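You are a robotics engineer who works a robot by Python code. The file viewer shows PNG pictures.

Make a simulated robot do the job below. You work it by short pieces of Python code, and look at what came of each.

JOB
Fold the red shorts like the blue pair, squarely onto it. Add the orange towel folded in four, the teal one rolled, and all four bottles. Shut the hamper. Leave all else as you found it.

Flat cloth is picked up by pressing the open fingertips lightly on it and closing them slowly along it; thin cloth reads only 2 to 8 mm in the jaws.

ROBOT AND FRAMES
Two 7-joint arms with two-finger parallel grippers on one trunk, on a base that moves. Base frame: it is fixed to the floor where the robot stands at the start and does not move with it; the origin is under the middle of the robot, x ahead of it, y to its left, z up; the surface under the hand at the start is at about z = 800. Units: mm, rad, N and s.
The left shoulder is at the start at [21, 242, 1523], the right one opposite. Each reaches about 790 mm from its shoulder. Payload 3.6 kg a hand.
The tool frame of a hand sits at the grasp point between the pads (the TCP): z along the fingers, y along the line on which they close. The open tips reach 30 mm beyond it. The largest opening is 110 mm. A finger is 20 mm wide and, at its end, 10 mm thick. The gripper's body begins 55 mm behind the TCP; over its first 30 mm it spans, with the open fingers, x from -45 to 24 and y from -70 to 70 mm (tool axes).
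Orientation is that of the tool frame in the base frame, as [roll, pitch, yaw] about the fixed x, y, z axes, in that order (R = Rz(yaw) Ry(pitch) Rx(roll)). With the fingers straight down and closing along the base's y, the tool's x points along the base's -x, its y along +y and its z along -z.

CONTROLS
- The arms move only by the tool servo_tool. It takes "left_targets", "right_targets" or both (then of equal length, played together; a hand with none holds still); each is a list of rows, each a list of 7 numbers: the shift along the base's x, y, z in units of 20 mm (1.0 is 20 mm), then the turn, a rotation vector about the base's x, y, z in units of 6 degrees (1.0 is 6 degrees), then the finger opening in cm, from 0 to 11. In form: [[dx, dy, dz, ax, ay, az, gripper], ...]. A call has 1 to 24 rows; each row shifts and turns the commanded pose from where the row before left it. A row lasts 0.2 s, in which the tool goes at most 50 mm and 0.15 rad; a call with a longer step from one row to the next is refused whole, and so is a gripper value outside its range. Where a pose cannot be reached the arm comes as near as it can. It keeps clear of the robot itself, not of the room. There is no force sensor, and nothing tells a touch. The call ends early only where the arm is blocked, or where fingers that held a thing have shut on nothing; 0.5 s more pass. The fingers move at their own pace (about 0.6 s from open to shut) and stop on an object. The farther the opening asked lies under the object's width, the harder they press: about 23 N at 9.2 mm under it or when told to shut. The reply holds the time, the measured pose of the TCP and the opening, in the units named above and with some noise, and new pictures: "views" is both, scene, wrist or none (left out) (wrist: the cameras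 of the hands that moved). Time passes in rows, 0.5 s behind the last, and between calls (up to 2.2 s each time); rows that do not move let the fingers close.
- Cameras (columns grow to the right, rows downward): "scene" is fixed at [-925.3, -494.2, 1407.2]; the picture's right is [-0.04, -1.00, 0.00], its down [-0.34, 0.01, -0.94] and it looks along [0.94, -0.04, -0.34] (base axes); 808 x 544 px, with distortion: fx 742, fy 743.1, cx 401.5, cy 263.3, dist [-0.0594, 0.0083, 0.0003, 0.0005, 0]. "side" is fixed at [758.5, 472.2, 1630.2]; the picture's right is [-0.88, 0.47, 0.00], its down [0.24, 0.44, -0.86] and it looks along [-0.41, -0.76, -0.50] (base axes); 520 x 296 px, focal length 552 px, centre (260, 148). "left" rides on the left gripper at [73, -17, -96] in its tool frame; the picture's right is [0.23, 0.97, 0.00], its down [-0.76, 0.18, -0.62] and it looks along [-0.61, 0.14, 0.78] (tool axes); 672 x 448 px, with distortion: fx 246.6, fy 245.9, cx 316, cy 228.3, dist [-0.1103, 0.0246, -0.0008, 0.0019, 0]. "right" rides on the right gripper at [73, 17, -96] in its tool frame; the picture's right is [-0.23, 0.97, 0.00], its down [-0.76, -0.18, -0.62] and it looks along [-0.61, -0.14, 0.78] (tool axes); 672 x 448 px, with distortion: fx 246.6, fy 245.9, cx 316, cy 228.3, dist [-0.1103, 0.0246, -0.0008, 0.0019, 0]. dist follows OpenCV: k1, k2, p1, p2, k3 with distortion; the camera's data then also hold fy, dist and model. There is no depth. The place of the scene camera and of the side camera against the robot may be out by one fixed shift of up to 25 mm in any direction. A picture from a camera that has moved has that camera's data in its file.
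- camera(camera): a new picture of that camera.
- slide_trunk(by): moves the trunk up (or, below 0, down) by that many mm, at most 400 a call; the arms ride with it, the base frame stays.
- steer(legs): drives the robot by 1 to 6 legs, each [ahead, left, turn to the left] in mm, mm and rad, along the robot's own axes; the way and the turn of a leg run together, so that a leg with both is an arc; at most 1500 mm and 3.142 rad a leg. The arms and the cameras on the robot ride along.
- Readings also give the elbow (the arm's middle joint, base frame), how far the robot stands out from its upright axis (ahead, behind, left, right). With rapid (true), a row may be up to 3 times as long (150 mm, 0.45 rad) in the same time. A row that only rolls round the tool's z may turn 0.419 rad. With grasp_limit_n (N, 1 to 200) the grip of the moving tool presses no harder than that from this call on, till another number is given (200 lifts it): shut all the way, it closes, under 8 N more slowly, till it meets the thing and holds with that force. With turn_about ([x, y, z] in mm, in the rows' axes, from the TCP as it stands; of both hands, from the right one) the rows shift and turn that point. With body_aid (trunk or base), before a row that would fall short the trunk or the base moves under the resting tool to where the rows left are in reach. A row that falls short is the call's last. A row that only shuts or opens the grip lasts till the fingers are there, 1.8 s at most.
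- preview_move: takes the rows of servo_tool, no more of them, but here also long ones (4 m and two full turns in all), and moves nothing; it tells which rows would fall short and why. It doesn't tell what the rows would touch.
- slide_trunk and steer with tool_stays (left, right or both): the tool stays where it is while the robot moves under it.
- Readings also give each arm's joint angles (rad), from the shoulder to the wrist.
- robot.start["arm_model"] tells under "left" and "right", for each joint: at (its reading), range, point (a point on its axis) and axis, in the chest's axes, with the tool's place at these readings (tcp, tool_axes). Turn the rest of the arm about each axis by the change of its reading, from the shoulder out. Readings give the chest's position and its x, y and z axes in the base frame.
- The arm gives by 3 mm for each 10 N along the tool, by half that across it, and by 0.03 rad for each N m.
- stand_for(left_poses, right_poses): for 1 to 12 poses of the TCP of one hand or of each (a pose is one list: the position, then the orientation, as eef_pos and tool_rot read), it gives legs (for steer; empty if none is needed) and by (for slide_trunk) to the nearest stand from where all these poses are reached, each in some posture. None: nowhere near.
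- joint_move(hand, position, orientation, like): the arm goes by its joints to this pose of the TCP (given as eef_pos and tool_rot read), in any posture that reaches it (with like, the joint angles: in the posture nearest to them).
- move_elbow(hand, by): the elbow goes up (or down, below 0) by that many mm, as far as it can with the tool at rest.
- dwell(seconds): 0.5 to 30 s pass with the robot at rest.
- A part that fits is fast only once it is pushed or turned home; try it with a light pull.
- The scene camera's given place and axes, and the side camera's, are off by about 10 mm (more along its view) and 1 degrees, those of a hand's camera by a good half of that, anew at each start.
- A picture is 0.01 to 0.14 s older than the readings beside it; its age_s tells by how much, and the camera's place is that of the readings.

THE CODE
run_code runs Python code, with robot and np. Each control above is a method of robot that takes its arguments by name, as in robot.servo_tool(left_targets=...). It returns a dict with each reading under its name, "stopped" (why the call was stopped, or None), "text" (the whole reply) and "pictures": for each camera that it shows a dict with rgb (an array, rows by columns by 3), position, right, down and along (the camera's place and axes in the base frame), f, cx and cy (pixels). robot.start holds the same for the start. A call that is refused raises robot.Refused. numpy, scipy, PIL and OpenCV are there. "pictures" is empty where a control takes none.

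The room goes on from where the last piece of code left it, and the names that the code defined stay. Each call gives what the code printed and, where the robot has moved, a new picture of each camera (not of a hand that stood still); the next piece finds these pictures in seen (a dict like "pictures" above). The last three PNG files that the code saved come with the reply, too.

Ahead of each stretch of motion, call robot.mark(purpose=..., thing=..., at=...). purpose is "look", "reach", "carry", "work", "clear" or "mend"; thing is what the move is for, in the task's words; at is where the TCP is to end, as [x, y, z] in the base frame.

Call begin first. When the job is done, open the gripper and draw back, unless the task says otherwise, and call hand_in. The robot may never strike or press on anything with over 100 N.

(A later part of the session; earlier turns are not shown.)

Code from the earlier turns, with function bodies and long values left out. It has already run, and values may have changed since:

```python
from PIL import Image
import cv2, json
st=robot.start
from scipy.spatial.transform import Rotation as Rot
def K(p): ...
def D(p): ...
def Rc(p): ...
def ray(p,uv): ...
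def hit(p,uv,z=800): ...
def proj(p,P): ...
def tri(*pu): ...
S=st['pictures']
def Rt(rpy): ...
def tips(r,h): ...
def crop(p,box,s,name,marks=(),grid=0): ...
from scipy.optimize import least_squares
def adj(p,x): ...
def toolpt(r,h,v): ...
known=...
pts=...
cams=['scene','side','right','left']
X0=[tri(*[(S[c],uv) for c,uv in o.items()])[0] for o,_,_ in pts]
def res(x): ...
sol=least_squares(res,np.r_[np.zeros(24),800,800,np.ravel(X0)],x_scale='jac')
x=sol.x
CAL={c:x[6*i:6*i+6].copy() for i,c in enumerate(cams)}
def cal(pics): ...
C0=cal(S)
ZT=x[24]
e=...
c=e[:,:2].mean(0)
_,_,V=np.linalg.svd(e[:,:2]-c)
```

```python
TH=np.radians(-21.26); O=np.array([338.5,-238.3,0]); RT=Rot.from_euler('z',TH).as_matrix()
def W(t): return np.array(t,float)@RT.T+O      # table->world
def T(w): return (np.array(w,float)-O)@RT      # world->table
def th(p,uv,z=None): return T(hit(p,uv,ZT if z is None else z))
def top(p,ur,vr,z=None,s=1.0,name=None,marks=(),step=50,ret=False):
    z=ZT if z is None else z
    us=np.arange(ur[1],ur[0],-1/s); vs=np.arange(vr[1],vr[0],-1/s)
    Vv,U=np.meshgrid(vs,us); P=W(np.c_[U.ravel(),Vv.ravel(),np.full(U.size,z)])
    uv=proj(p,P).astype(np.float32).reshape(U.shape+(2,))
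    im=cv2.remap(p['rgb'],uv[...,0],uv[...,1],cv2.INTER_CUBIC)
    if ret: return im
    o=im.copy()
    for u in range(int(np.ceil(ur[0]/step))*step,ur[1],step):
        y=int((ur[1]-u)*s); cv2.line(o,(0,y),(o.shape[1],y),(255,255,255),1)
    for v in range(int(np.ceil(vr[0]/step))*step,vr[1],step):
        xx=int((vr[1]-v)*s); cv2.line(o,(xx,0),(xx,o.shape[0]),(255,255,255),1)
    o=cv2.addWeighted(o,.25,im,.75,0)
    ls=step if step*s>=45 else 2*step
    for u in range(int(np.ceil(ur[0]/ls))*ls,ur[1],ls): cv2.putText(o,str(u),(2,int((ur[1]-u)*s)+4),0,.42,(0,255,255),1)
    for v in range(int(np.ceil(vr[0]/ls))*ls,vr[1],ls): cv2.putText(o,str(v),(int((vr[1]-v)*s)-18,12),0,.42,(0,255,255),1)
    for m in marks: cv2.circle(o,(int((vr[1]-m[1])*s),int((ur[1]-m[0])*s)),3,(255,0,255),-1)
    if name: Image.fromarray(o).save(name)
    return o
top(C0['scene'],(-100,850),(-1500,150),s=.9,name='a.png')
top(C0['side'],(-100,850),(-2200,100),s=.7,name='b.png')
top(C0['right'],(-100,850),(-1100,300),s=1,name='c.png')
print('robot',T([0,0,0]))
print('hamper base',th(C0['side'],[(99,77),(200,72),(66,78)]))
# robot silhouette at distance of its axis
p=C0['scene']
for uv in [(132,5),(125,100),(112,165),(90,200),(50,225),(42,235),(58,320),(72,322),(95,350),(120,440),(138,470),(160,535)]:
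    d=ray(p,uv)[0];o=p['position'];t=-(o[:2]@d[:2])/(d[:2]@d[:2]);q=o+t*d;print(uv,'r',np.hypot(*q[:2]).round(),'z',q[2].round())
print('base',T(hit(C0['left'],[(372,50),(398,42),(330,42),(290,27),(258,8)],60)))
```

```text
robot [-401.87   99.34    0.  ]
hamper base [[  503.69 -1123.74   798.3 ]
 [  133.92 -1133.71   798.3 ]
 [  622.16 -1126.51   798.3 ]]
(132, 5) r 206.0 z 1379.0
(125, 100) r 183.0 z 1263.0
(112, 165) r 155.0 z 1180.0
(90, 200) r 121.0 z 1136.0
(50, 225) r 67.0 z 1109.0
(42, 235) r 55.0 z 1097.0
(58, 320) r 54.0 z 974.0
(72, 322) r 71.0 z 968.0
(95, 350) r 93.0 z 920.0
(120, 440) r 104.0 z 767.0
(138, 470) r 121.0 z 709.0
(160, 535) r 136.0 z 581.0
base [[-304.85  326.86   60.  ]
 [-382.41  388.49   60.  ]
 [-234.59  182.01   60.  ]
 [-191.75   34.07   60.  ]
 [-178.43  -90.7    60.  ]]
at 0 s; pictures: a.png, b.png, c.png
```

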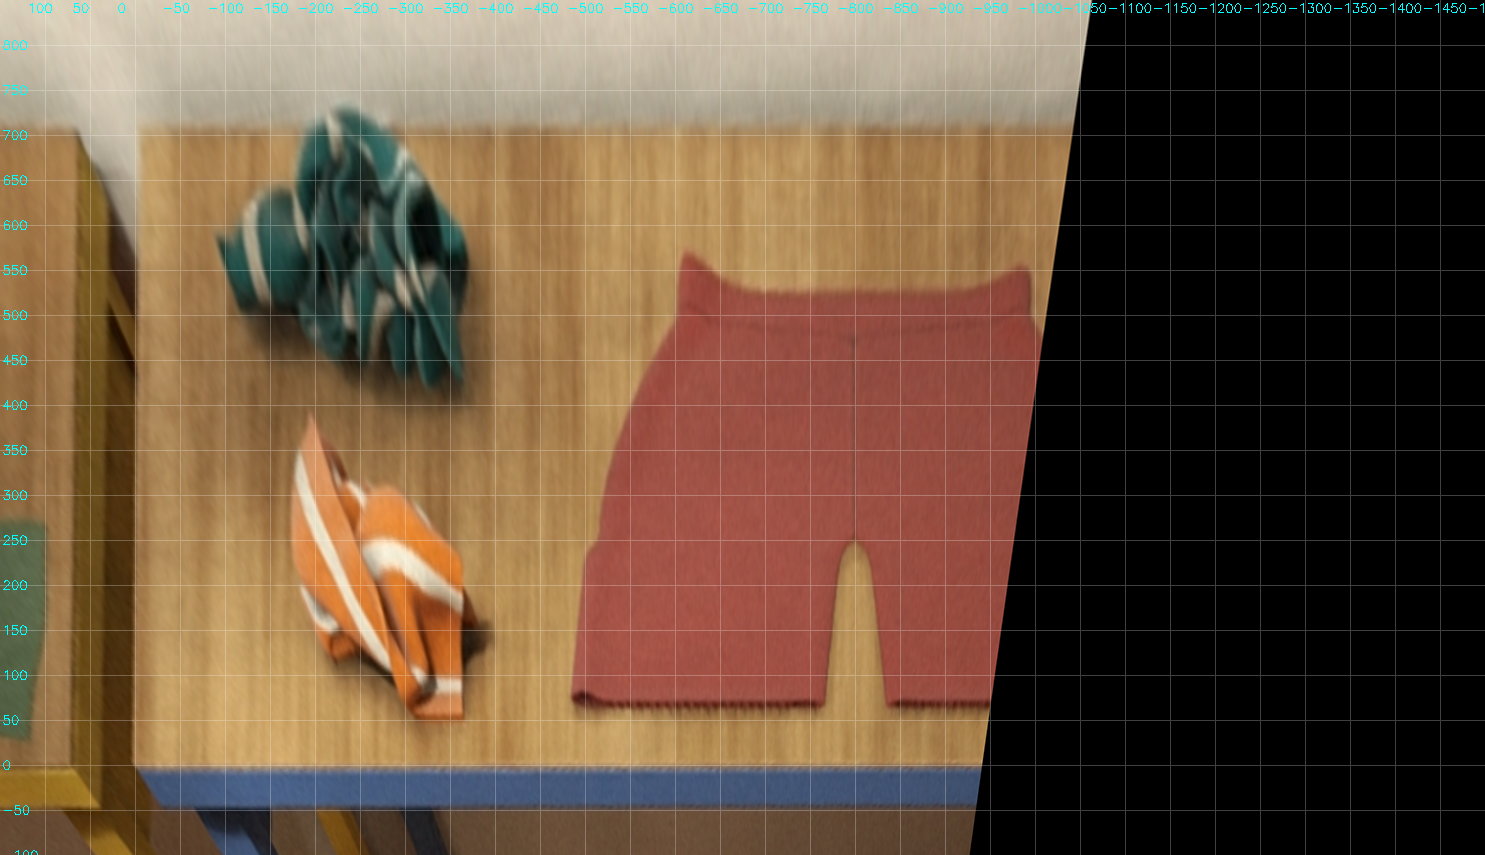

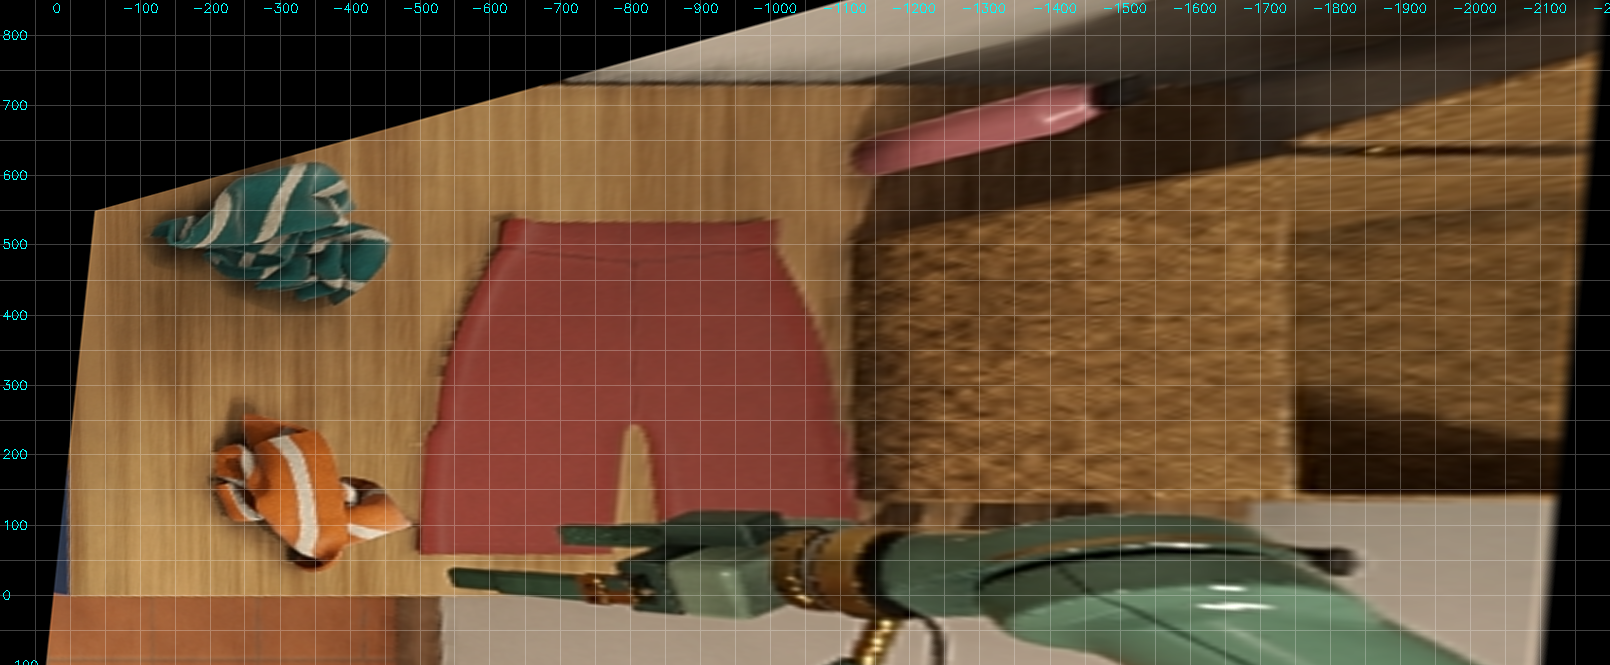

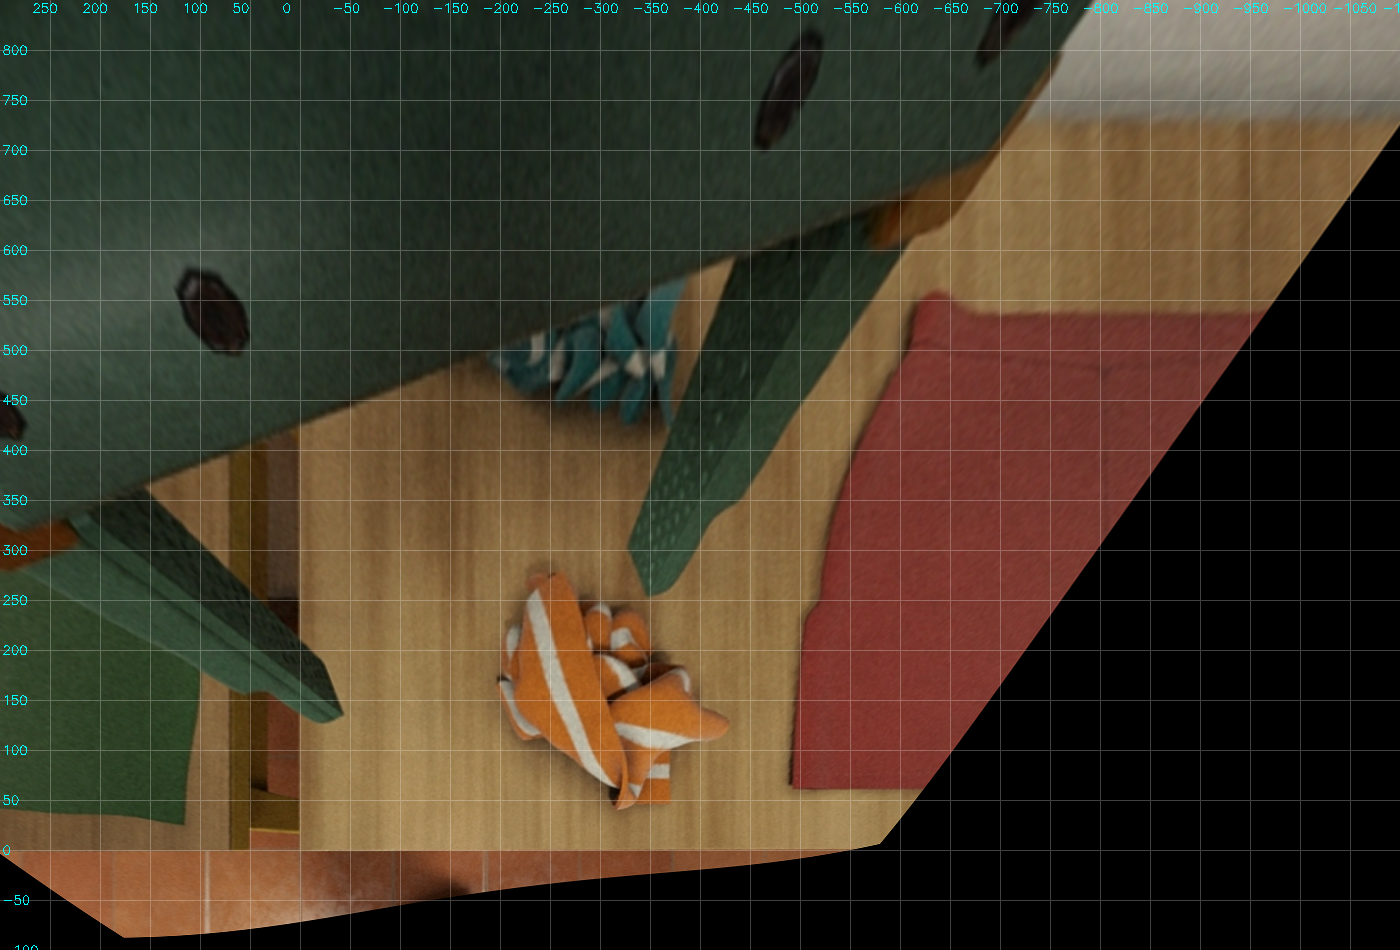

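```python
R0=np.diag([-1.,1,-1])
def ori(yaw=0,tilt=0,tdir=0):
    # table-frame orientation -> world matrix. yaw: about z (deg). tilt: fingers lean toward table direction tdir (deg from +u)
    a=np.radians(tdir); ax=np.array([np.sin(a),-np.cos(a),0])
    return RT@Rot.from_rotvec(ax*np.radians(tilt)).as_matrix()@Rot.from_euler('z',yaw,degrees=True).as_matrix()@R0
def rpy(R): return Rot.from_matrix(R).as_euler('xyz').tolist()
def pose(t,R): return W(t).tolist()+rpy(R)
print(RT.T@ori(0,30)[:,2])
for nm,kw in [('waist down',dict(left_poses=[pose([500,-630,830],ori())])),('waist tilt',dict(left_poses=[pose([500,-630,830],ori(0,35))])),
              ('bottle',dict(left_poses=[pose([622,-1150,900],ori(0,60))])),('near',dict(left_poses=[pose([90,-510,830],ori())])),
              ('fold',dict(left_poses=[pose([90,-510,830],ori()),pose([90,-1090,830],ori())],right_poses=[pose([480,-630,830],ori(0,30)),pose([480,-970,830],ori(0,30))]))]:
    r=robot.stand_for(**kw); print(nm,r if r is None else r.get('text'))
pc=T(C0['side']['position']);print(pc)
print('wall',T(hit(C0['side'],[(258,164),(364,157)],0)))
def atv(p,uv,v):
    d=ray(p,uv)@RT;o=T(p['position']);return o+d*((v-o[1])/d[:,1])[:,None]
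def atu(p,uv,u):
    d=ray(p,uv)@RT;o=T(p['position']);return o+d*((u-o[0])/d[:,0])[:,None]
print(atv(C0['side'],[(90,25),(196,22),(86,25),(75,0)],-1128),atv(C0['side'],[(59,41)],-1150),atu(C0['side'],[(215,16)],65))
```

```text
[ 0.5  -0.   -0.87]
waist down legs: [[75.0, -525.0, 0.0], [0.0, 0.0, -1.571]]
by: -400.0
waist tilt legs: [[0.0, -750.0, 0.0], [0.0, 0.0, -0.524]]
by: -400.0
bottle legs: [[-150.0, -1200.0, 0.0], [0.0, 0.0, -1.047]]
by: -300.0
near legs: [[0.0, -675.0, 0.0]]
by: -200.0
fold legs: None
by: None
[ 128.98  810.93 1608.14]
wall [[ -152.04 -1726.09     0.  ]
 [ -748.61 -1737.21     0.  ]]
[[  507.72 -1128.     993.21]
 [  138.44 -1128.     992.49]
 [  521.32 -1128.     993.64]
 [  544.56 -1128.    1081.97]] [[  628.29 -1150.     931.27]] [[   65.   -1293.49   961.38]]
at 0 s; pictures: scene, side
```

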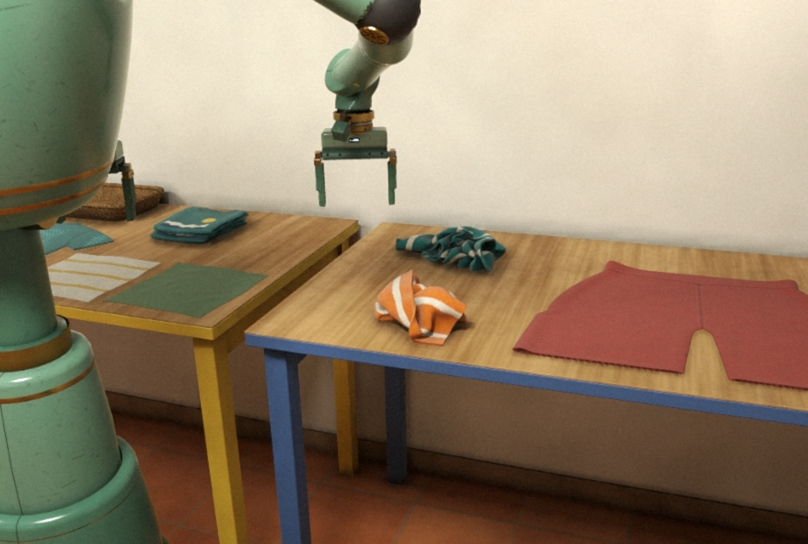

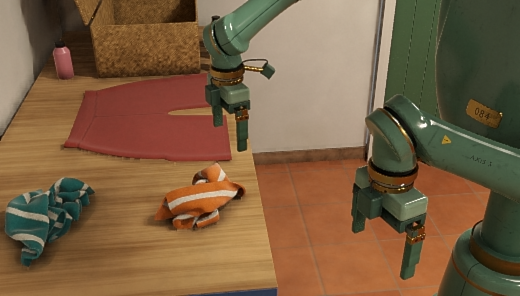

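```python
from scipy.spatial.transform import Slerp
last=st; CMD={}; LOG=[]
def sync(r,hands=('left','right')):
    for h in hands:
        g=CMD[h][2] if h in CMD else 110.
        CMD[h]=[np.array(r[h+'_eef_pos'],float),Rt(r[h+'_tool_rot']),g]
sync(st)
def show(r=None):
    r=r or last
    for h in('left','right'):
        R=RT.T@Rt(r[h+'_tool_rot'])
        print(h,'T',T(r[h+'_eef_pos']).round(1),'err',(T(r[h+'_eef_pos'])-T(CMD[h][0])).round(1),'z',R[:,2],'y',R[:,1],'grip',r[h+'_grip_width'],'elb',T(r[h+'_elbow']).round(),'q',np.array(r[h+'_joint angles']))
    b=r['robot x, y, heading'];print('base',T([b[0],b[1],0])[:2],round(np.degrees(b[2]-TH),1),'chest',T(r['chest position']),'t',r['time'],'stopped',r['stopped'])
def mk(rowsP,start):
    # rowsP: list of (world pos, R, grip mm) -> rows
    p,R,g=start;rows=[]
    for p2,R2,g2 in rowsP:
        rows.append(list((p2-p)/20)+list(np.degrees(Rot.from_matrix(R2@R.T).as_rotvec())/6)+[g2/10]);p,R=p2,R2
    return [[float(a) for a in r] for r in rows]
def seg(a,b,n):
    sl=Slerp([0,1],Rot.from_matrix([a[1],b[1]]))
    return [(a[0]+(b[0]-a[0])*k/n,sl(k/n).as_matrix(),a[2]+(b[2]-a[2])*k/n) for k in range(1,n+1)]
def nrows(a,b,v,w=.14):
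    return max(1,int(np.ceil(max(np.linalg.norm(b[0]-a[0])/v,np.linalg.norm(Rot.from_matrix(b[1]@a[1].T).as_rotvec())/w)-1e-6)))
def plan(L=None,R=None,v=45,w=.14,start=None):
    # waypoints: (table pos|None, R|None, grip|None[, speed mm/row]) ; both lists step together
    ways={h:x for h,x in(('left',L),('right',R)) if x}; n=max(len(x) for x in ways.values())
    cur={h:tuple((start or CMD)[h]) for h in ways}; out={h:[] for h in ways}
    for i in range(n):
        nx={};m=1
        for h,x in ways.items():
            wp=x[i] if i<len(x) and x[i] is not None else (None,None,None)
            c=cur[h]; nx[h]=(c[0] if wp[0] is None else W(wp[0]),c[1] if wp[1] is None else wp[1],c[2] if wp[2] is None else float(wp[2]))
            m=max(m,nrows(c,nx[h],wp[3] if len(wp)>3 else v,w))
        for h in ways: out[h]+=seg(cur[h],nx[h],m); cur[h]=nx[h]
    return out
def run(out,views=None,quiet=False,**kw):
    global last
    n=len(next(iter(out.values())))
    for i in range(0,n,24):
        a={h+'_targets':mk(o[i:i+24],CMD[h]) for h,o in out.items()}
        if views and i+24>=n: a['views']=views
        r=robot.servo_tool(**a,**kw); last=r; LOG.append(r)
        for h,o in out.items(): CMD[h]=list(o[min(i+23,n-1)])
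        if r['stopped']:
            print('STOPPED',r['text']); sync(r,list(out)); show(); raise RuntimeError('stopped')
    if not quiet: show()
    return r
def move(L=None,R=None,v=45,w=.14,**kw): return run(plan(L,R,v,w),**kw)
def prev(out):
    n=len(next(iter(out.values()))); k=int(np.ceil(n/24)); idx=sorted(set(list(range(n-1,-1,-k))))
    r=robot.preview_move(**{h+'_targets':mk([o[i] for i in idx],CMD[h]) for h,o in out.items()}); print(r['text']); return r
def base():
    b=last['robot x, y, heading'];return np.r_[T([b[0],b[1],0])[:2],np.degrees(b[2]-TH)]
def steer(legs,**kw):
    global last
    last=robot.steer(legs=[[float(a) for a in l] for l in legs],**kw); LOG.append(last); sync(last); show(); return last
def trunk(by,**kw):
    global last
    last=robot.slide_trunk(by=float(by),**kw); LOG.append(last); sync(last); show(); return last
def mark(purpose,thing,t): robot.mark(purpose=purpose,thing=thing,at=[float(a) for a in W(t)])
def cam(c): return cal(robot.camera(camera=c)['pictures'])[c]
def save(p,name,s=2,rot=False):
    im=cv2.resize(p['rgb'],None,fx=s,fy=s,interpolation=cv2.INTER_CUBIC)
    Image.fromarray(im[::-1,::-1] if rot else im).save(name)
mark('look','blue pair in the hamper',[120,-1330,1250])
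move(R=[(T([370,-530,1250]),R0,110)])
steer([[0,0,TH],[150,-899,0]])
```

```text
left T [-130.3  184.2 1069.3] err [ 0.4 -0.2 -0.4] z [ 0.   -0.01 -1.  ] y [-0.36  0.93 -0.01] grip 110.0 elb [-384.  319. 1222.] q [ 0.18 -0.07 -0.84  1.63  0.91 -2.26  1.68]
right T [ 135.8 -260.9 1250.1] err [ 0.6 -0.5  0.1] z [-0.01  0.   -1.  ] y [-0.36  0.93  0.  ] grip 110.0 elb [-128. -377. 1461.] q [ 0.49  1.35 -0.56  1.6   1.96 -1.84  0.72]
base [-400.     98.67] 21.3 chest [-400.14   99.59 1523.  ] t 1.5 stopped None
left T [  29.7 -820.5 1069.9] err [0. 0. 0.] z [-0.   -0.01 -1.  ] y [ 0.    1.   -0.01] grip 110.0 elb [-140. -587. 1225.] q [ 0.25 -0.02 -0.93  1.63  1.   -2.24  1.76]
right T [  114.1 -1331.6  1250.1] err [0. 0. 0.] z [-0.  0. -1.] y [0. 1. 0.] grip 110.0 elb [ -174. -1343.  1462.] q [ 0.49  1.35 -0.56  1.6   1.96 -1.84  0.72]
base [-251.99 -798.3 ] -0.4 chest [-251.91 -800.42 1523.3 ] t 10.4 stopped None
at 10 s; pictures: scene, right, left, side
```

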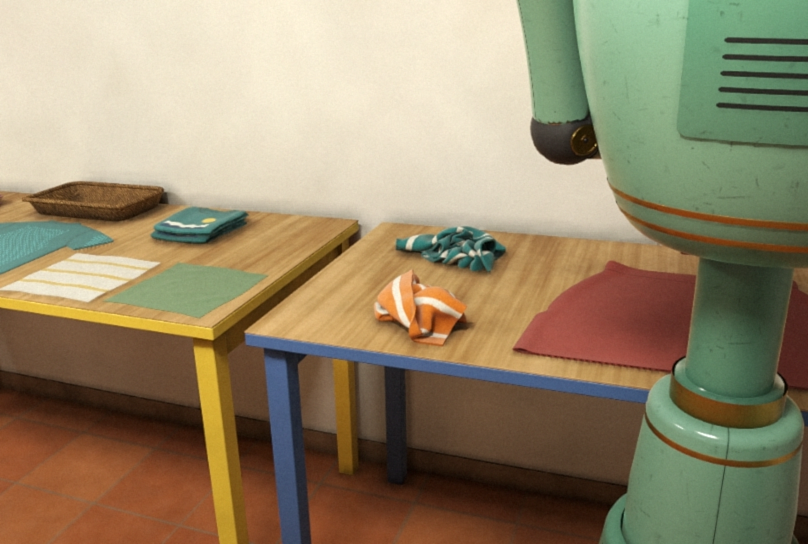

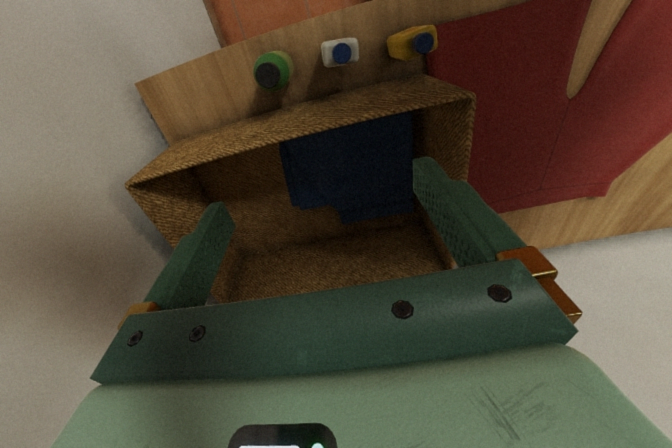

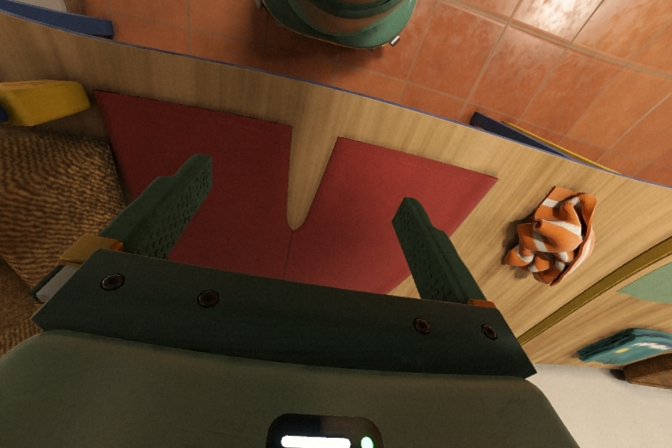

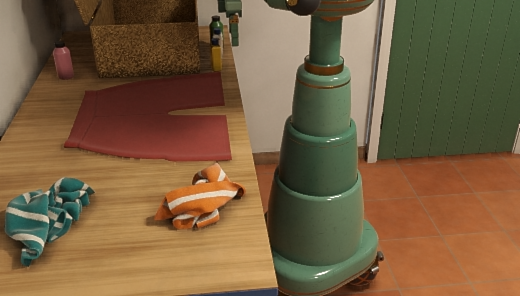

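```python
def avg(c,n=8,gamma=1.0,gain=1.0):
    ps=[cam(c) for _ in range(n)]; p=dict(ps[-1])
    a=np.mean([q['rgb'].astype(np.float32) for q in ps],0); p['f32']=a
    p['position']=np.mean([q['position'] for q in ps],0)
    for k in('right','down','along'): p[k]=np.mean([q[k] for q in ps],0)
    p['rgb']=np.clip(255*(a*gain/255)**gamma,0,255).astype(np.uint8); return p
def bright(p,gamma=.6,gain=1.5):
    q=dict(p); a=p.get('f32',p['rgb'].astype(np.float32)); q['rgb']=np.clip(255*(a*gain/255)**gamma,0,255).astype(np.uint8); return q
H1=avg('right',16); L1=avg('left',4); SD1=avg('side',4)
crop(bright(H1,.75,3.5),(240,80,480,260),6,'a.png',[],20)
top(bright(H1,.7,2),(-50,750),(-1750,-500),z=ZT,s=1.2,name='b.png')
top(L1,(-50,600),(-1250,-100),z=ZT,s=1.3,name='c.png')
```

```text
at 10 s; pictures: a.png, b.png, c.png
```

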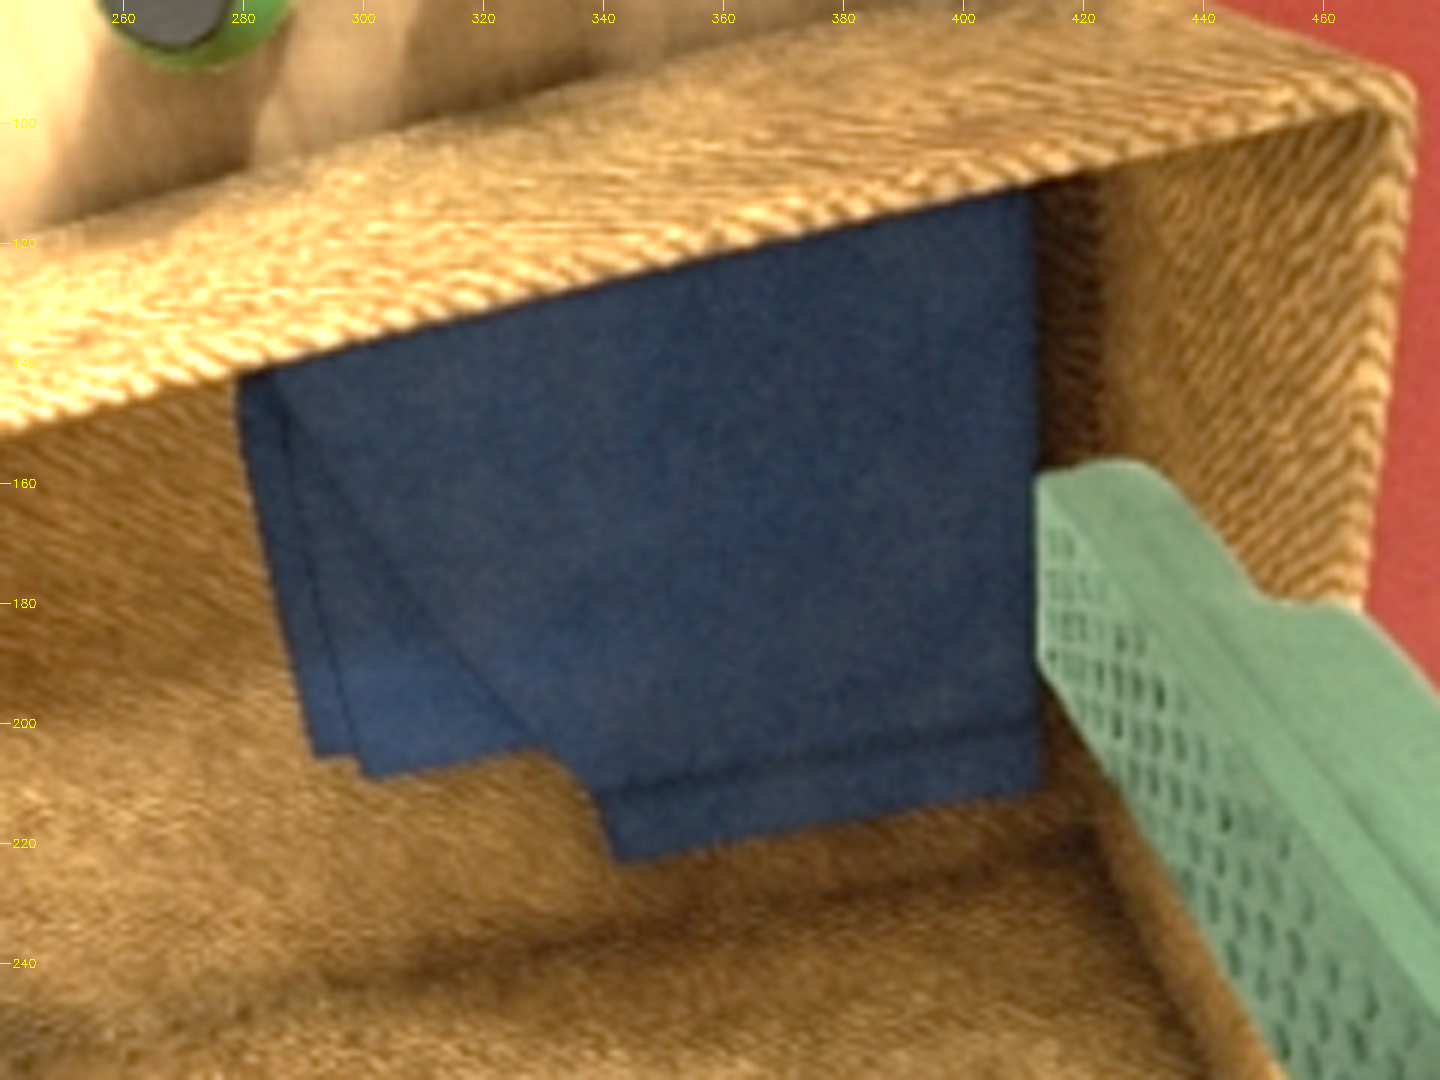

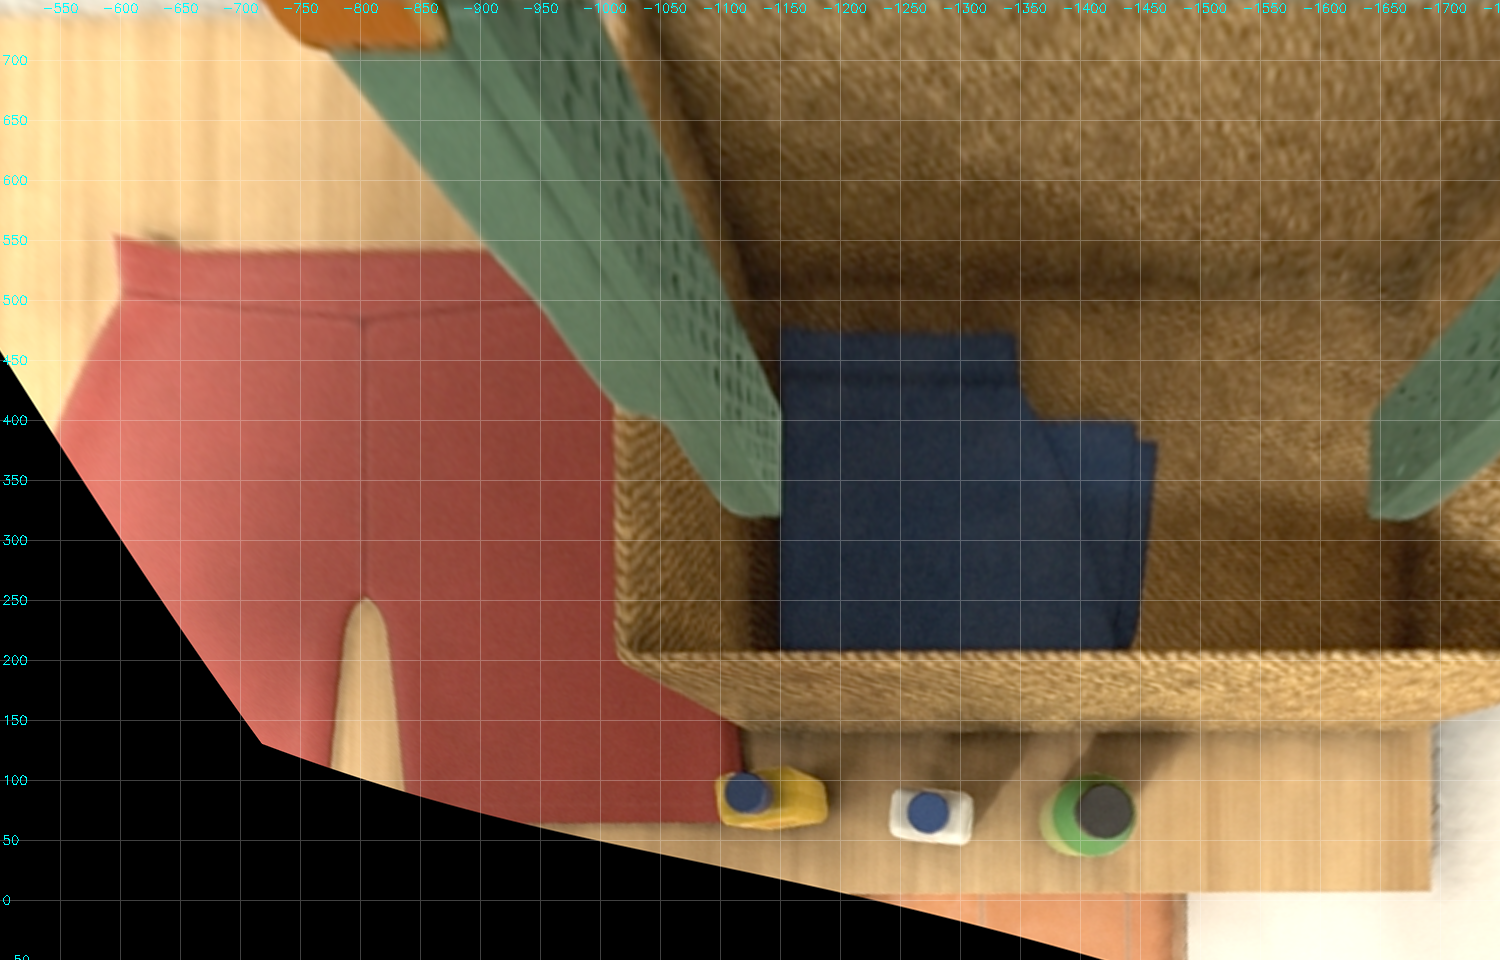

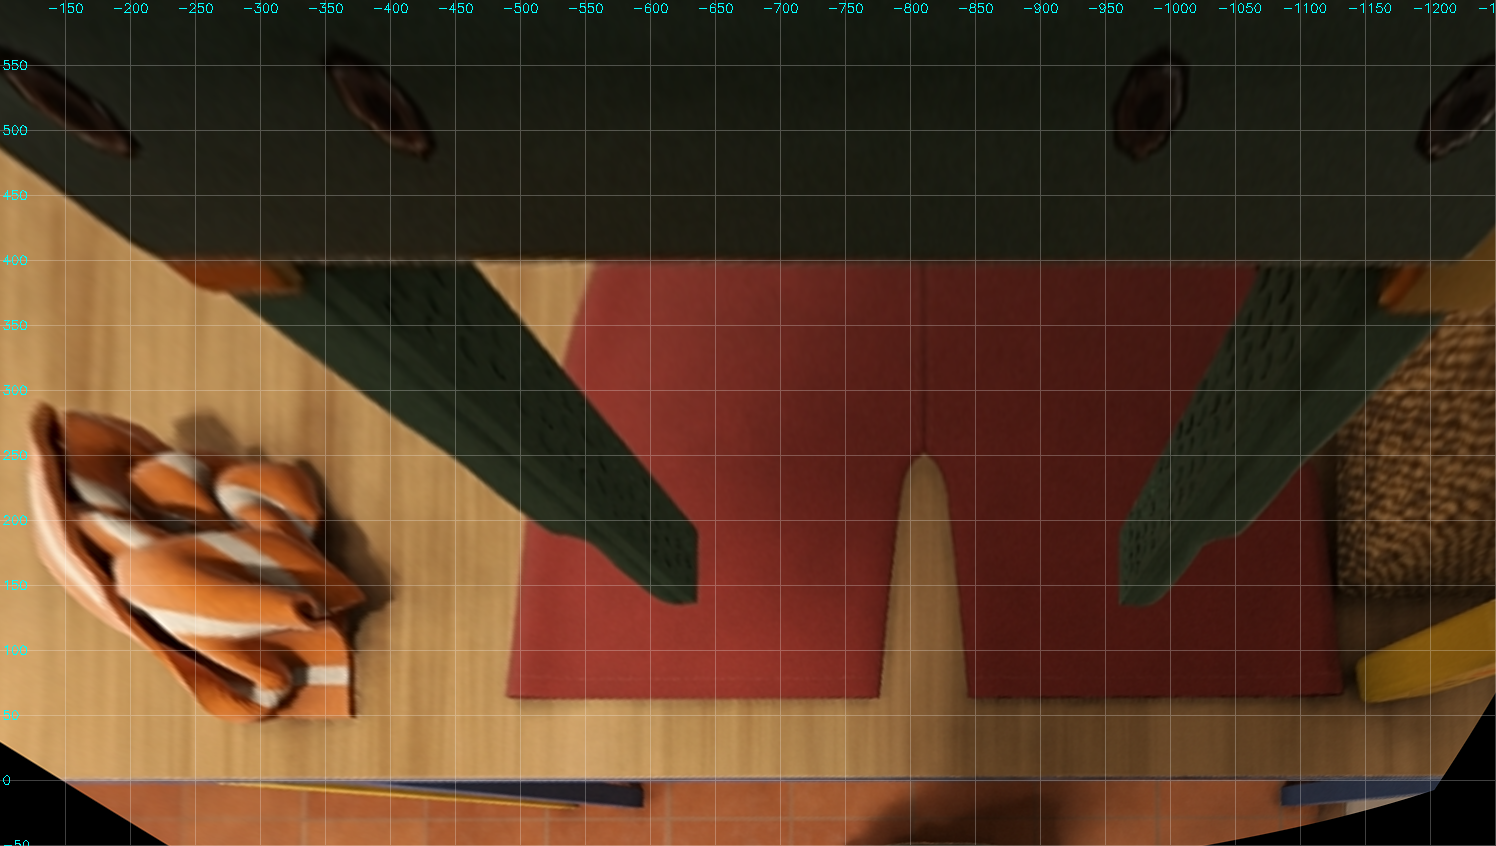

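```python
p=C0['side']
for uv in [(441,1),(436,40),(435,65),(440,95),(450,115)]:
    d=ray(p,uv)[0];o=p['position'];t=-(o[:2]@d[:2])/(d[:2]@d[:2]);q=o+t*d;print(uv,'r',np.hypot(*q[:2]).round(),'z',q[2].round(), q[:2])
p=SD1;b=W([-252,-799,0])
for uv in [(291,3),(311,18),(310,55),(304,66),(296,80),(293,112),(286,122),(279,180),(272,190),(268,240)]:
    d=ray(p,uv)[0];o=p['position']-b;t=-(o[:2]@d[:2])/(d[:2]@d[:2]);q=o+t*d;print(uv,'r',np.hypot(*q[:2]).round(),'z',q[2].round())
print('blue',th(H1,[(412,211),(342,223),(412,115)],825),th(H1,[(301,209),(291.5,205),(279,143)],812))
print('rim',th(H1,[(475,93),(126,184),(469,97),(133,186),(467,178)],993))
print('floor',th(H1,[(422,216),(423,110)],806))
crop(SD1,(190,0,250,90),10,'a.png',[],10)
crop(bright(H1,.8,1.5),(230,0,480,110),6,'b.png',[],20)
AM=st['arm_model']
def fk(h,q,allp=False):
    m=AM[h];R=np.eye(3);t=np.zeros(3);P=[]
    for i in range(7):
        pt=np.array(m['point'][i]);P.append(R@pt+t)
        Ri=Rot.from_rotvec(np.array(m['axis'][i])/np.linalg.norm(m['axis'][i])*(q[i]-m['at'][i])).as_matrix()
        t=R@(pt-Ri@pt)+t;R=R@Ri
    out=(R@np.array(m['tcp'])+t,R@np.array(m['tool_axes']).T)
    return out+(np.array(P),) if allp else out
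for h in('left','right'):
    pp,RR,P=fk(h,last[h+'_joint angles'],True);A=np.array(last['chest axes']).T
    print(A@pp+last['chest position'],last[h+'_eef_pos'],np.linalg.norm(P[3]-P[1]),np.linalg.norm(P[5]-P[3]))
    print([round(np.linalg.norm(fk(h,[0,0,0,e,0,0,0],True)[2][5]-P[1])) for e in(.035,.2,.4,.6,1,2,2.51)])
```

```text
(441, 1) r 185.0 z 1378.0 [ 128.91 -133.18]
(436, 40) r 183.0 z 1318.0 [ 126.79 -131.75]
(435, 65) r 178.0 z 1277.0 [ 122.56 -128.84]
(440, 95) r 162.0 z 1225.0 [ 109.44 -119.33]
(450, 115) r 141.0 z 1191.0 [  92.4  -105.84]
(291, 3) r 104.0 z 1141.0
(311, 18) r 42.0 z 1096.0
(310, 55) r 39.0 z 977.0
(304, 66) r 56.0 z 940.0
(296, 80) r 80.0 z 891.0
(293, 112) r 85.0 z 775.0
(286, 122) r 108.0 z 737.0
(279, 180) r 126.0 z 502.0
(272, 190) r 150.0 z 459.0
(268, 240) r 162.0 z 227.0
blue [[  453.73 -1159.97   825.  ]
 [  449.01 -1343.97   825.  ]
 [  209.72 -1155.97   825.  ]] [[  387.74 -1440.29   812.  ]
 [  369.72 -1460.61   812.  ]
 [  206.6  -1438.38   812.  ]]
rim [[  143.49 -1121.95   993.  ]
 [  145.56 -1672.59   993.  ]
 [  147.11 -1129.65   993.  ]
 [  152.39 -1662.53   993.  ]
 [  274.22 -1119.12   993.  ]]
floor [[  492.71 -1127.02   806.  ]
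 [  210.4  -1127.05   806.  ]]
[   68.58 -1013.26  1069.89] [68.7, -1013.7, 1069.9] 313.3648388837558 289.50387118284635
[601, 603, 600, 591, 555, 374, 243]
[  -37.91 -1520.2   1250.5 ] [-38.0, -1520.6, 1250.1] 313.3710654560942 289.466298738584
[601, 603, 600, 590, 555, 374, 243]
at 10 s; pictures: a.png, b.png
```

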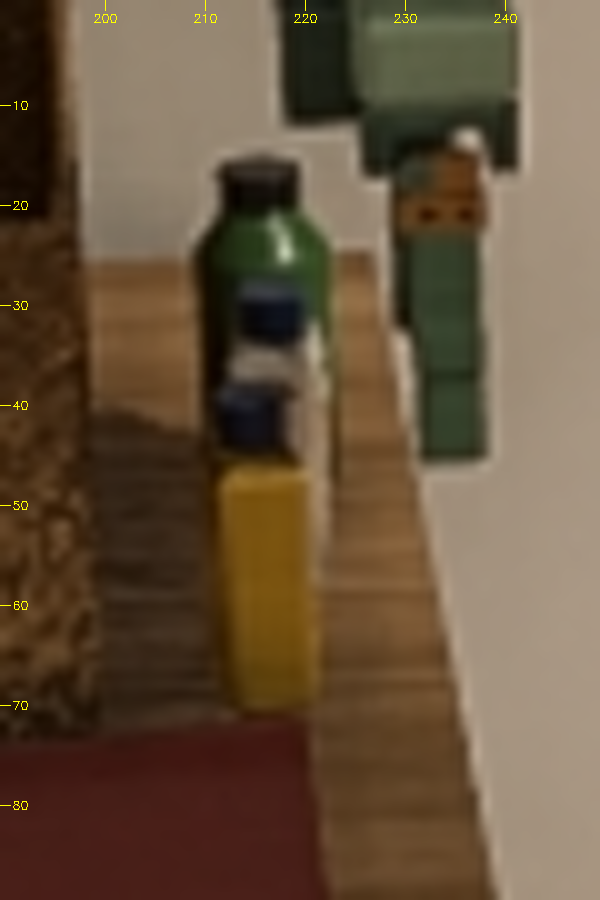

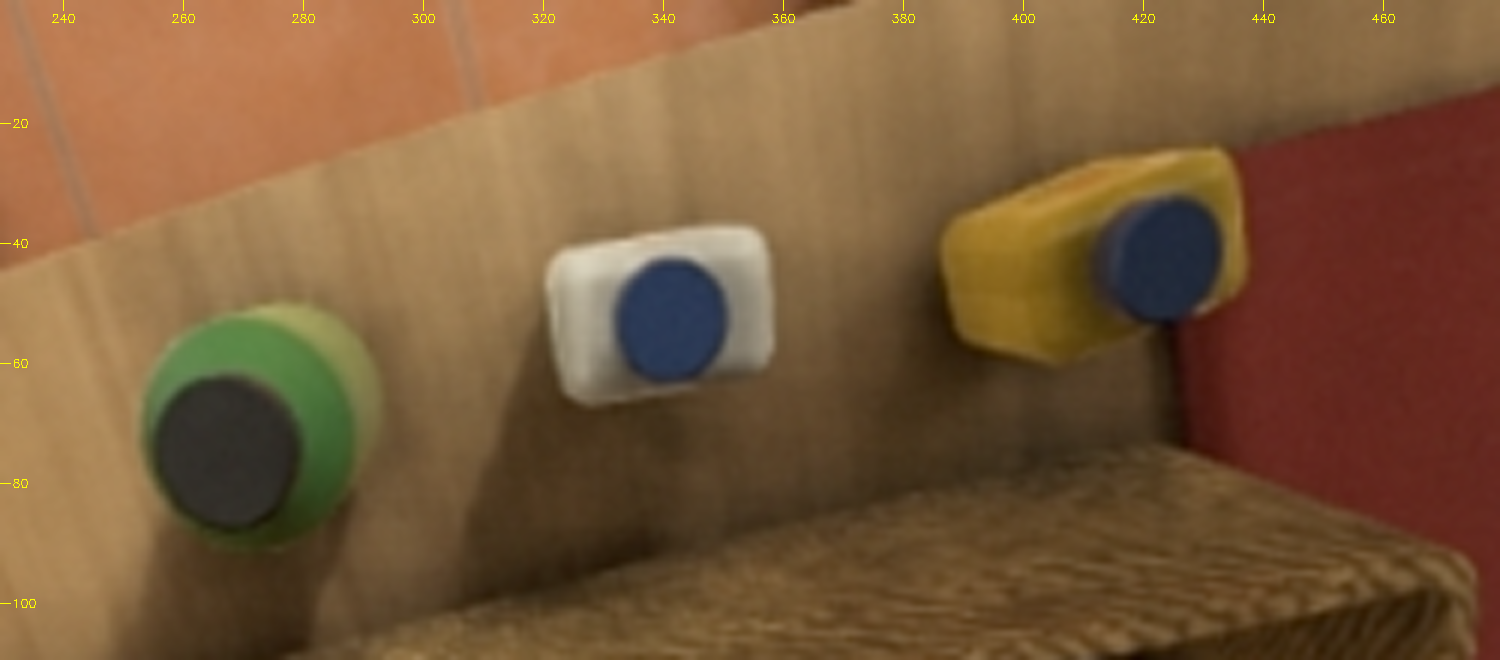

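```python
def vstand(t,R,stand):
    # pose (table pos, world R) as seen from a virtual stand (u,v,heading deg,chest z) -> same relative pose at present stand
    b=base(); cz=last['chest position'][2]
    A=Rot.from_euler('z',b[2]-stand[2],degrees=True).as_matrix()
    t2=A@(np.array(t,float)-[stand[0],stand[1],stand[3]])+[b[0],b[1],cz]
    return W(t2),A@R
def vprev(L=None,R=None,stands=None,show_=True):
    a={}
    for h,x in(('left',L),('right',R)):
        if x:
            ss=stands if isinstance(stands,list) else [stands]*len(x)
            a[h+'_targets']=mk([vstand(w[0],w[1],s)+(60.,) for w,s in zip(x,ss)],CMD[h])
    r=robot.preview_move(**a)
    if show_: print(r['text'])
    return r
def roll_u(a,R): return RT@Rot.from_euler('x',a,degrees=True).as_matrix()@RT.T@R
print(RT.T@roll_u(20,ori())[:,2])
for hd,A,B in[(20,(-185,-600),(-185,-880)),(30,(-185,-650),(-185,-930)),(-25,(-185,-530),(-185,-810))]:
    far=[((450,-600,1000),ori(0,30)),((450,-600,826),ori(0,30)),((450,-530,930),ori(0,30)),((450,-580,970),ori(0,30)),((450,-850,970),ori(0,30)),((450,-910,840),roll_u(15,ori(0,30)))]
    near=[((115,-510,1000),ori()),((115,-510,828),ori()),((115,-450,975),ori()),((115,-570,1070),ori()),((115,-840,1070),ori()),((115,-1000,840),roll_u(15,ori()))]
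    ss=[A+(hd,1253)]*4+[B+(hd,1253)]*2
    print('==',hd,A,B)
    if hd>0: vprev(near,far,ss)
    else: vprev(far,near,ss)
```

```text
[ 0.    0.34 -0.94]
== 20 (-185, -600) (-185, -880)
left hand would fall short: row 6 (row 6: joint 2 at its end (1 is at the shoulder); short by 94.0 mm and 0.087 rad; no clear posture reaches the last pose from here; it does with the base -71.0 mm ahead and -71.0 to the left and the trunk moved by -150.0; it does with the tool turned by [-0.384, 0.349, 0.0] rad about the base axes; with body_aid the robot looks for a place from which the rows are in reach)
== 30 (-185, -650) (-185, -930)
left hand would fall short: row 6 (row 6: the arm would meet the robot's body; short by 92.0 mm and 0.07 rad; no clear posture reaches the last pose from here; it does with the base -71.0 mm ahead and -71.0 to the left and the trunk moved by -150.0; it does with the tool turned by [-0.332, 0.419, 0.0] rad about the base axes; with body_aid the robot looks for a place from which the rows are in reach)
== -25 (-185, -530) (-185, -810)
right hand would fall short: row 3 (row 3: joint 2 at its end (1 is at the shoulder); short by 10.0 mm and 0.0 rad; another posture of the arm reaches the last pose; with body_aid the robot looks for a place from which the rows are in reach)
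at 10 s; pictures: scene, side
```

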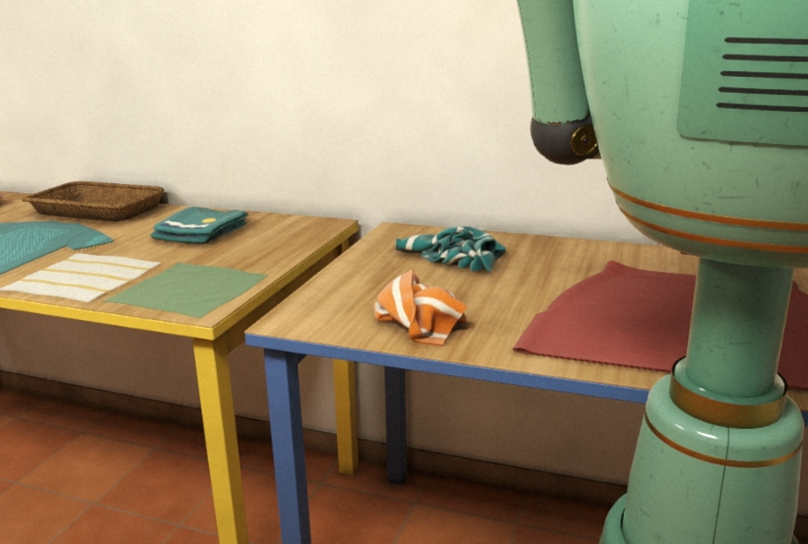

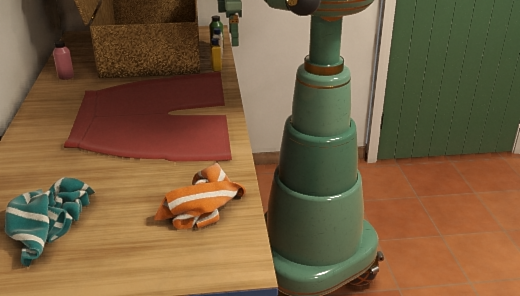

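```python
for hd,A,B,cz in[(-20,(-195,-530),(-195,-810),1253),(-15,(-195,-560),(-195,-840),1253),(-10,(-190,-600),(-190,-880),1253),(-15,(-195,-540),(-195,-820),1253),(-15,(-185,-540),(-185,-820),1253)]:
    far=[((470,-595,1000),ori(0,33)),((465,-595,823),ori(0,33)),((465,-530,920),ori(0,33)),((465,-575,960),ori(0,33)),((465,-855,960),ori(0,33)),((465,-910,840),roll_u(15,ori(0,33)))]
    near=[((105,-505,1000),ori()),((105,-505,828),ori()),((105,-460,985),ori()),((105,-570,1070),ori()),((105,-850,1070),ori()),((105,-1000,840),roll_u(15,ori()))]
    ss=[A+(hd,cz)]*4+[B+(hd,cz)]*2
    print('==',hd,A,B)
    vprev(far,near,ss)
```

```text
== -20 (-195, -530) (-195, -810)
left hand would fall short: row 6 (row 6: the arm is stretched; short by 42.0 mm and 0.07 rad; the last pose is in reach with the trunk moved by -100.0 mm; with body_aid the robot looks for a place from which the rows are in reach)
== -15 (-195, -560) (-195, -840)
left hand would fall short: row 2, 6 (row 2: the arm is stretched; short by 7.0 mm and 0.0 rad; the last pose is in reach with the trunk moved by -100.0 mm; with body_aid the robot looks for a place from which the rows are in reach)
== -10 (-190, -600) (-190, -880)
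left hand would fall short: row 2, 6 (row 2: the arm is stretched; short by 7.0 mm and 0.0 rad; the last pose is in reach with the trunk moved by -100.0 mm; with body_aid the robot looks for a place from which the rows are in reach)
right hand would fall short: row 3 (row 3: the arm would meet the other arm; short by 162.0 mm and 0.0 rad; the last pose is in reach with the trunk moved by 50.0 mm; with body_aid the robot looks for a place from which the rows are in reach)
== -15 (-195, -540) (-195, -820)
left hand would fall short: row 2, 6 (row 2: the arm is stretched; short by 32.0 mm and 0.0 rad; the last pose is in reach with the trunk moved by -150.0 mm; with body_aid the robot looks for a place from which the rows are in reach)
== -15 (-185, -540) (-185, -820)
left hand would fall short: row 2, 6 (row 2: the arm is stretched; short by 10.0 mm and 0.0 rad; the last pose is in reach with the trunk moved by -100.0 mm; with body_aid the robot looks for a place from which the rows are in reach)
at 10 s; pictures: scene, side
```

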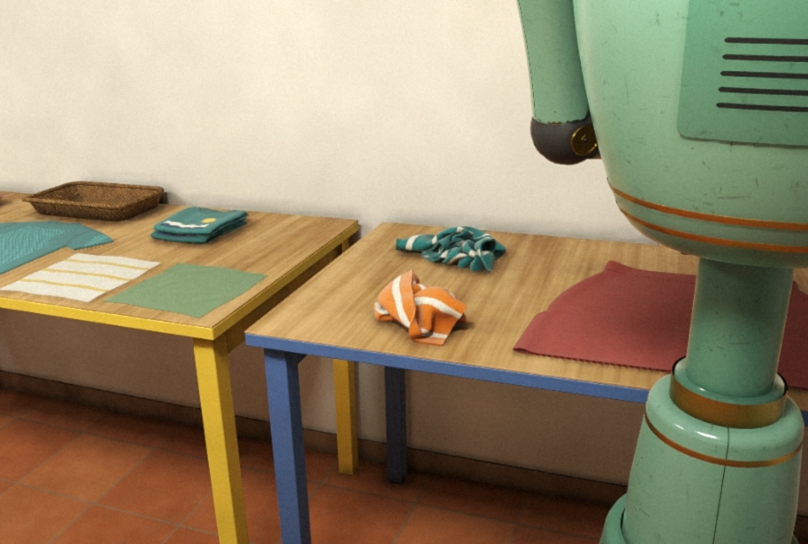

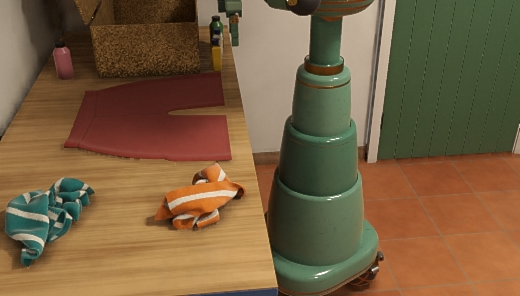

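```python
for hd,A,B,cz in[(-15,(-195,-570),(-195,-860),1170),(-12,(-195,-585),(-195,-875),1170),(-18,(-195,-550),(-195,-840),1170)]:
    far=[((470,-595,1000),ori(0,30)),((465,-595,823),ori(0,30)),((465,-530,920),ori(0,30)),((465,-570,960),ori(0,30)),((465,-860,960),ori(0,30)),((465,-910,840),roll_u(15,ori(0,30)))]
    near=[((105,-505,1000),ori()),((105,-505,828),ori()),((105,-460,985),ori()),((105,-565,1070),ori()),((105,-855,1070),ori()),((105,-1000,840),roll_u(15,ori()))]
    ss=[A+(hd,cz)]*4+[B+(hd,cz)]*2
    print('==',hd,A,B)
    r=vprev(far,near,ss)
print({k:v for k,v in r.items() if k!='pictures'})
# outline of the shorts from all views
def outline(p,ur,vr,z):
    im=top(p,ur,vr,z=z,ret=True).astype(float); return (im[...,0]>1.9*im[...,1])&(im[...,0]>30)
for nm,p in(('right0',C0['right']),('scene',C0['scene']),('side',SD1),('left1',L1),('right1',H1)):
    m=outline(p,(0,600),(-1200,-400),ZT+4); o=[]
    for u in(75,105,150,260,400,440,465,490):
        vv=-400-np.where(m[600-u])[0]; vv=vv[vv<-460]; o.append((u,int(vv.max()),int(vv.min())) if len(vv) else None)
    print(nm,o)
```

```text
== -15 (-195, -570) (-195, -860)
every row is in reach
== -12 (-195, -585) (-195, -875)
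left hand would fall short: row 6 (row 6: the arm is stretched; short by 9.0 mm and 0.017 rad; the last pose is in reach with the trunk moved by -50.0 mm; with body_aid the robot looks for a place from which the rows are in reach)
== -18 (-195, -550) (-195, -840)
every row is in reach
{'stopped': None, 'text': 'every row is in reach', 'every row is in reach': ''}
right0 [(75, -488, -629), (105, -489, -652), (150, -493, -685), (260, -518, -763), (400, -554, -863), (440, -574, -892), (465, -588, -910), (490, -601, -927)]
scene [(75, -493, -950), (105, -499, -955), (150, -502, -961), (260, -525, -977), (400, -564, -997), (440, -582, -1003), (465, -597, -999), (490, -607, -988)]
side [(75, -490, -1127), (105, -494, -1116), (150, -496, -1171), (260, -519, -1083), (400, -556, -1129), (440, -573, -1026), (465, -587, -1013), (490, -600, -1117)]
left1 [(75, -496, -1129), (105, -499, -1126), (150, -504, -1120), (260, -579, -996), None, None, None, None]
right1 [(75, -895, -1099), (105, -840, -1106), (150, -708, -1107), (260, -632, -1015), (400, -559, -1013), (440, -576, -987), (465, -589, -969), (490, -604, -950)]
at 10 s; pictures: scene, side
```

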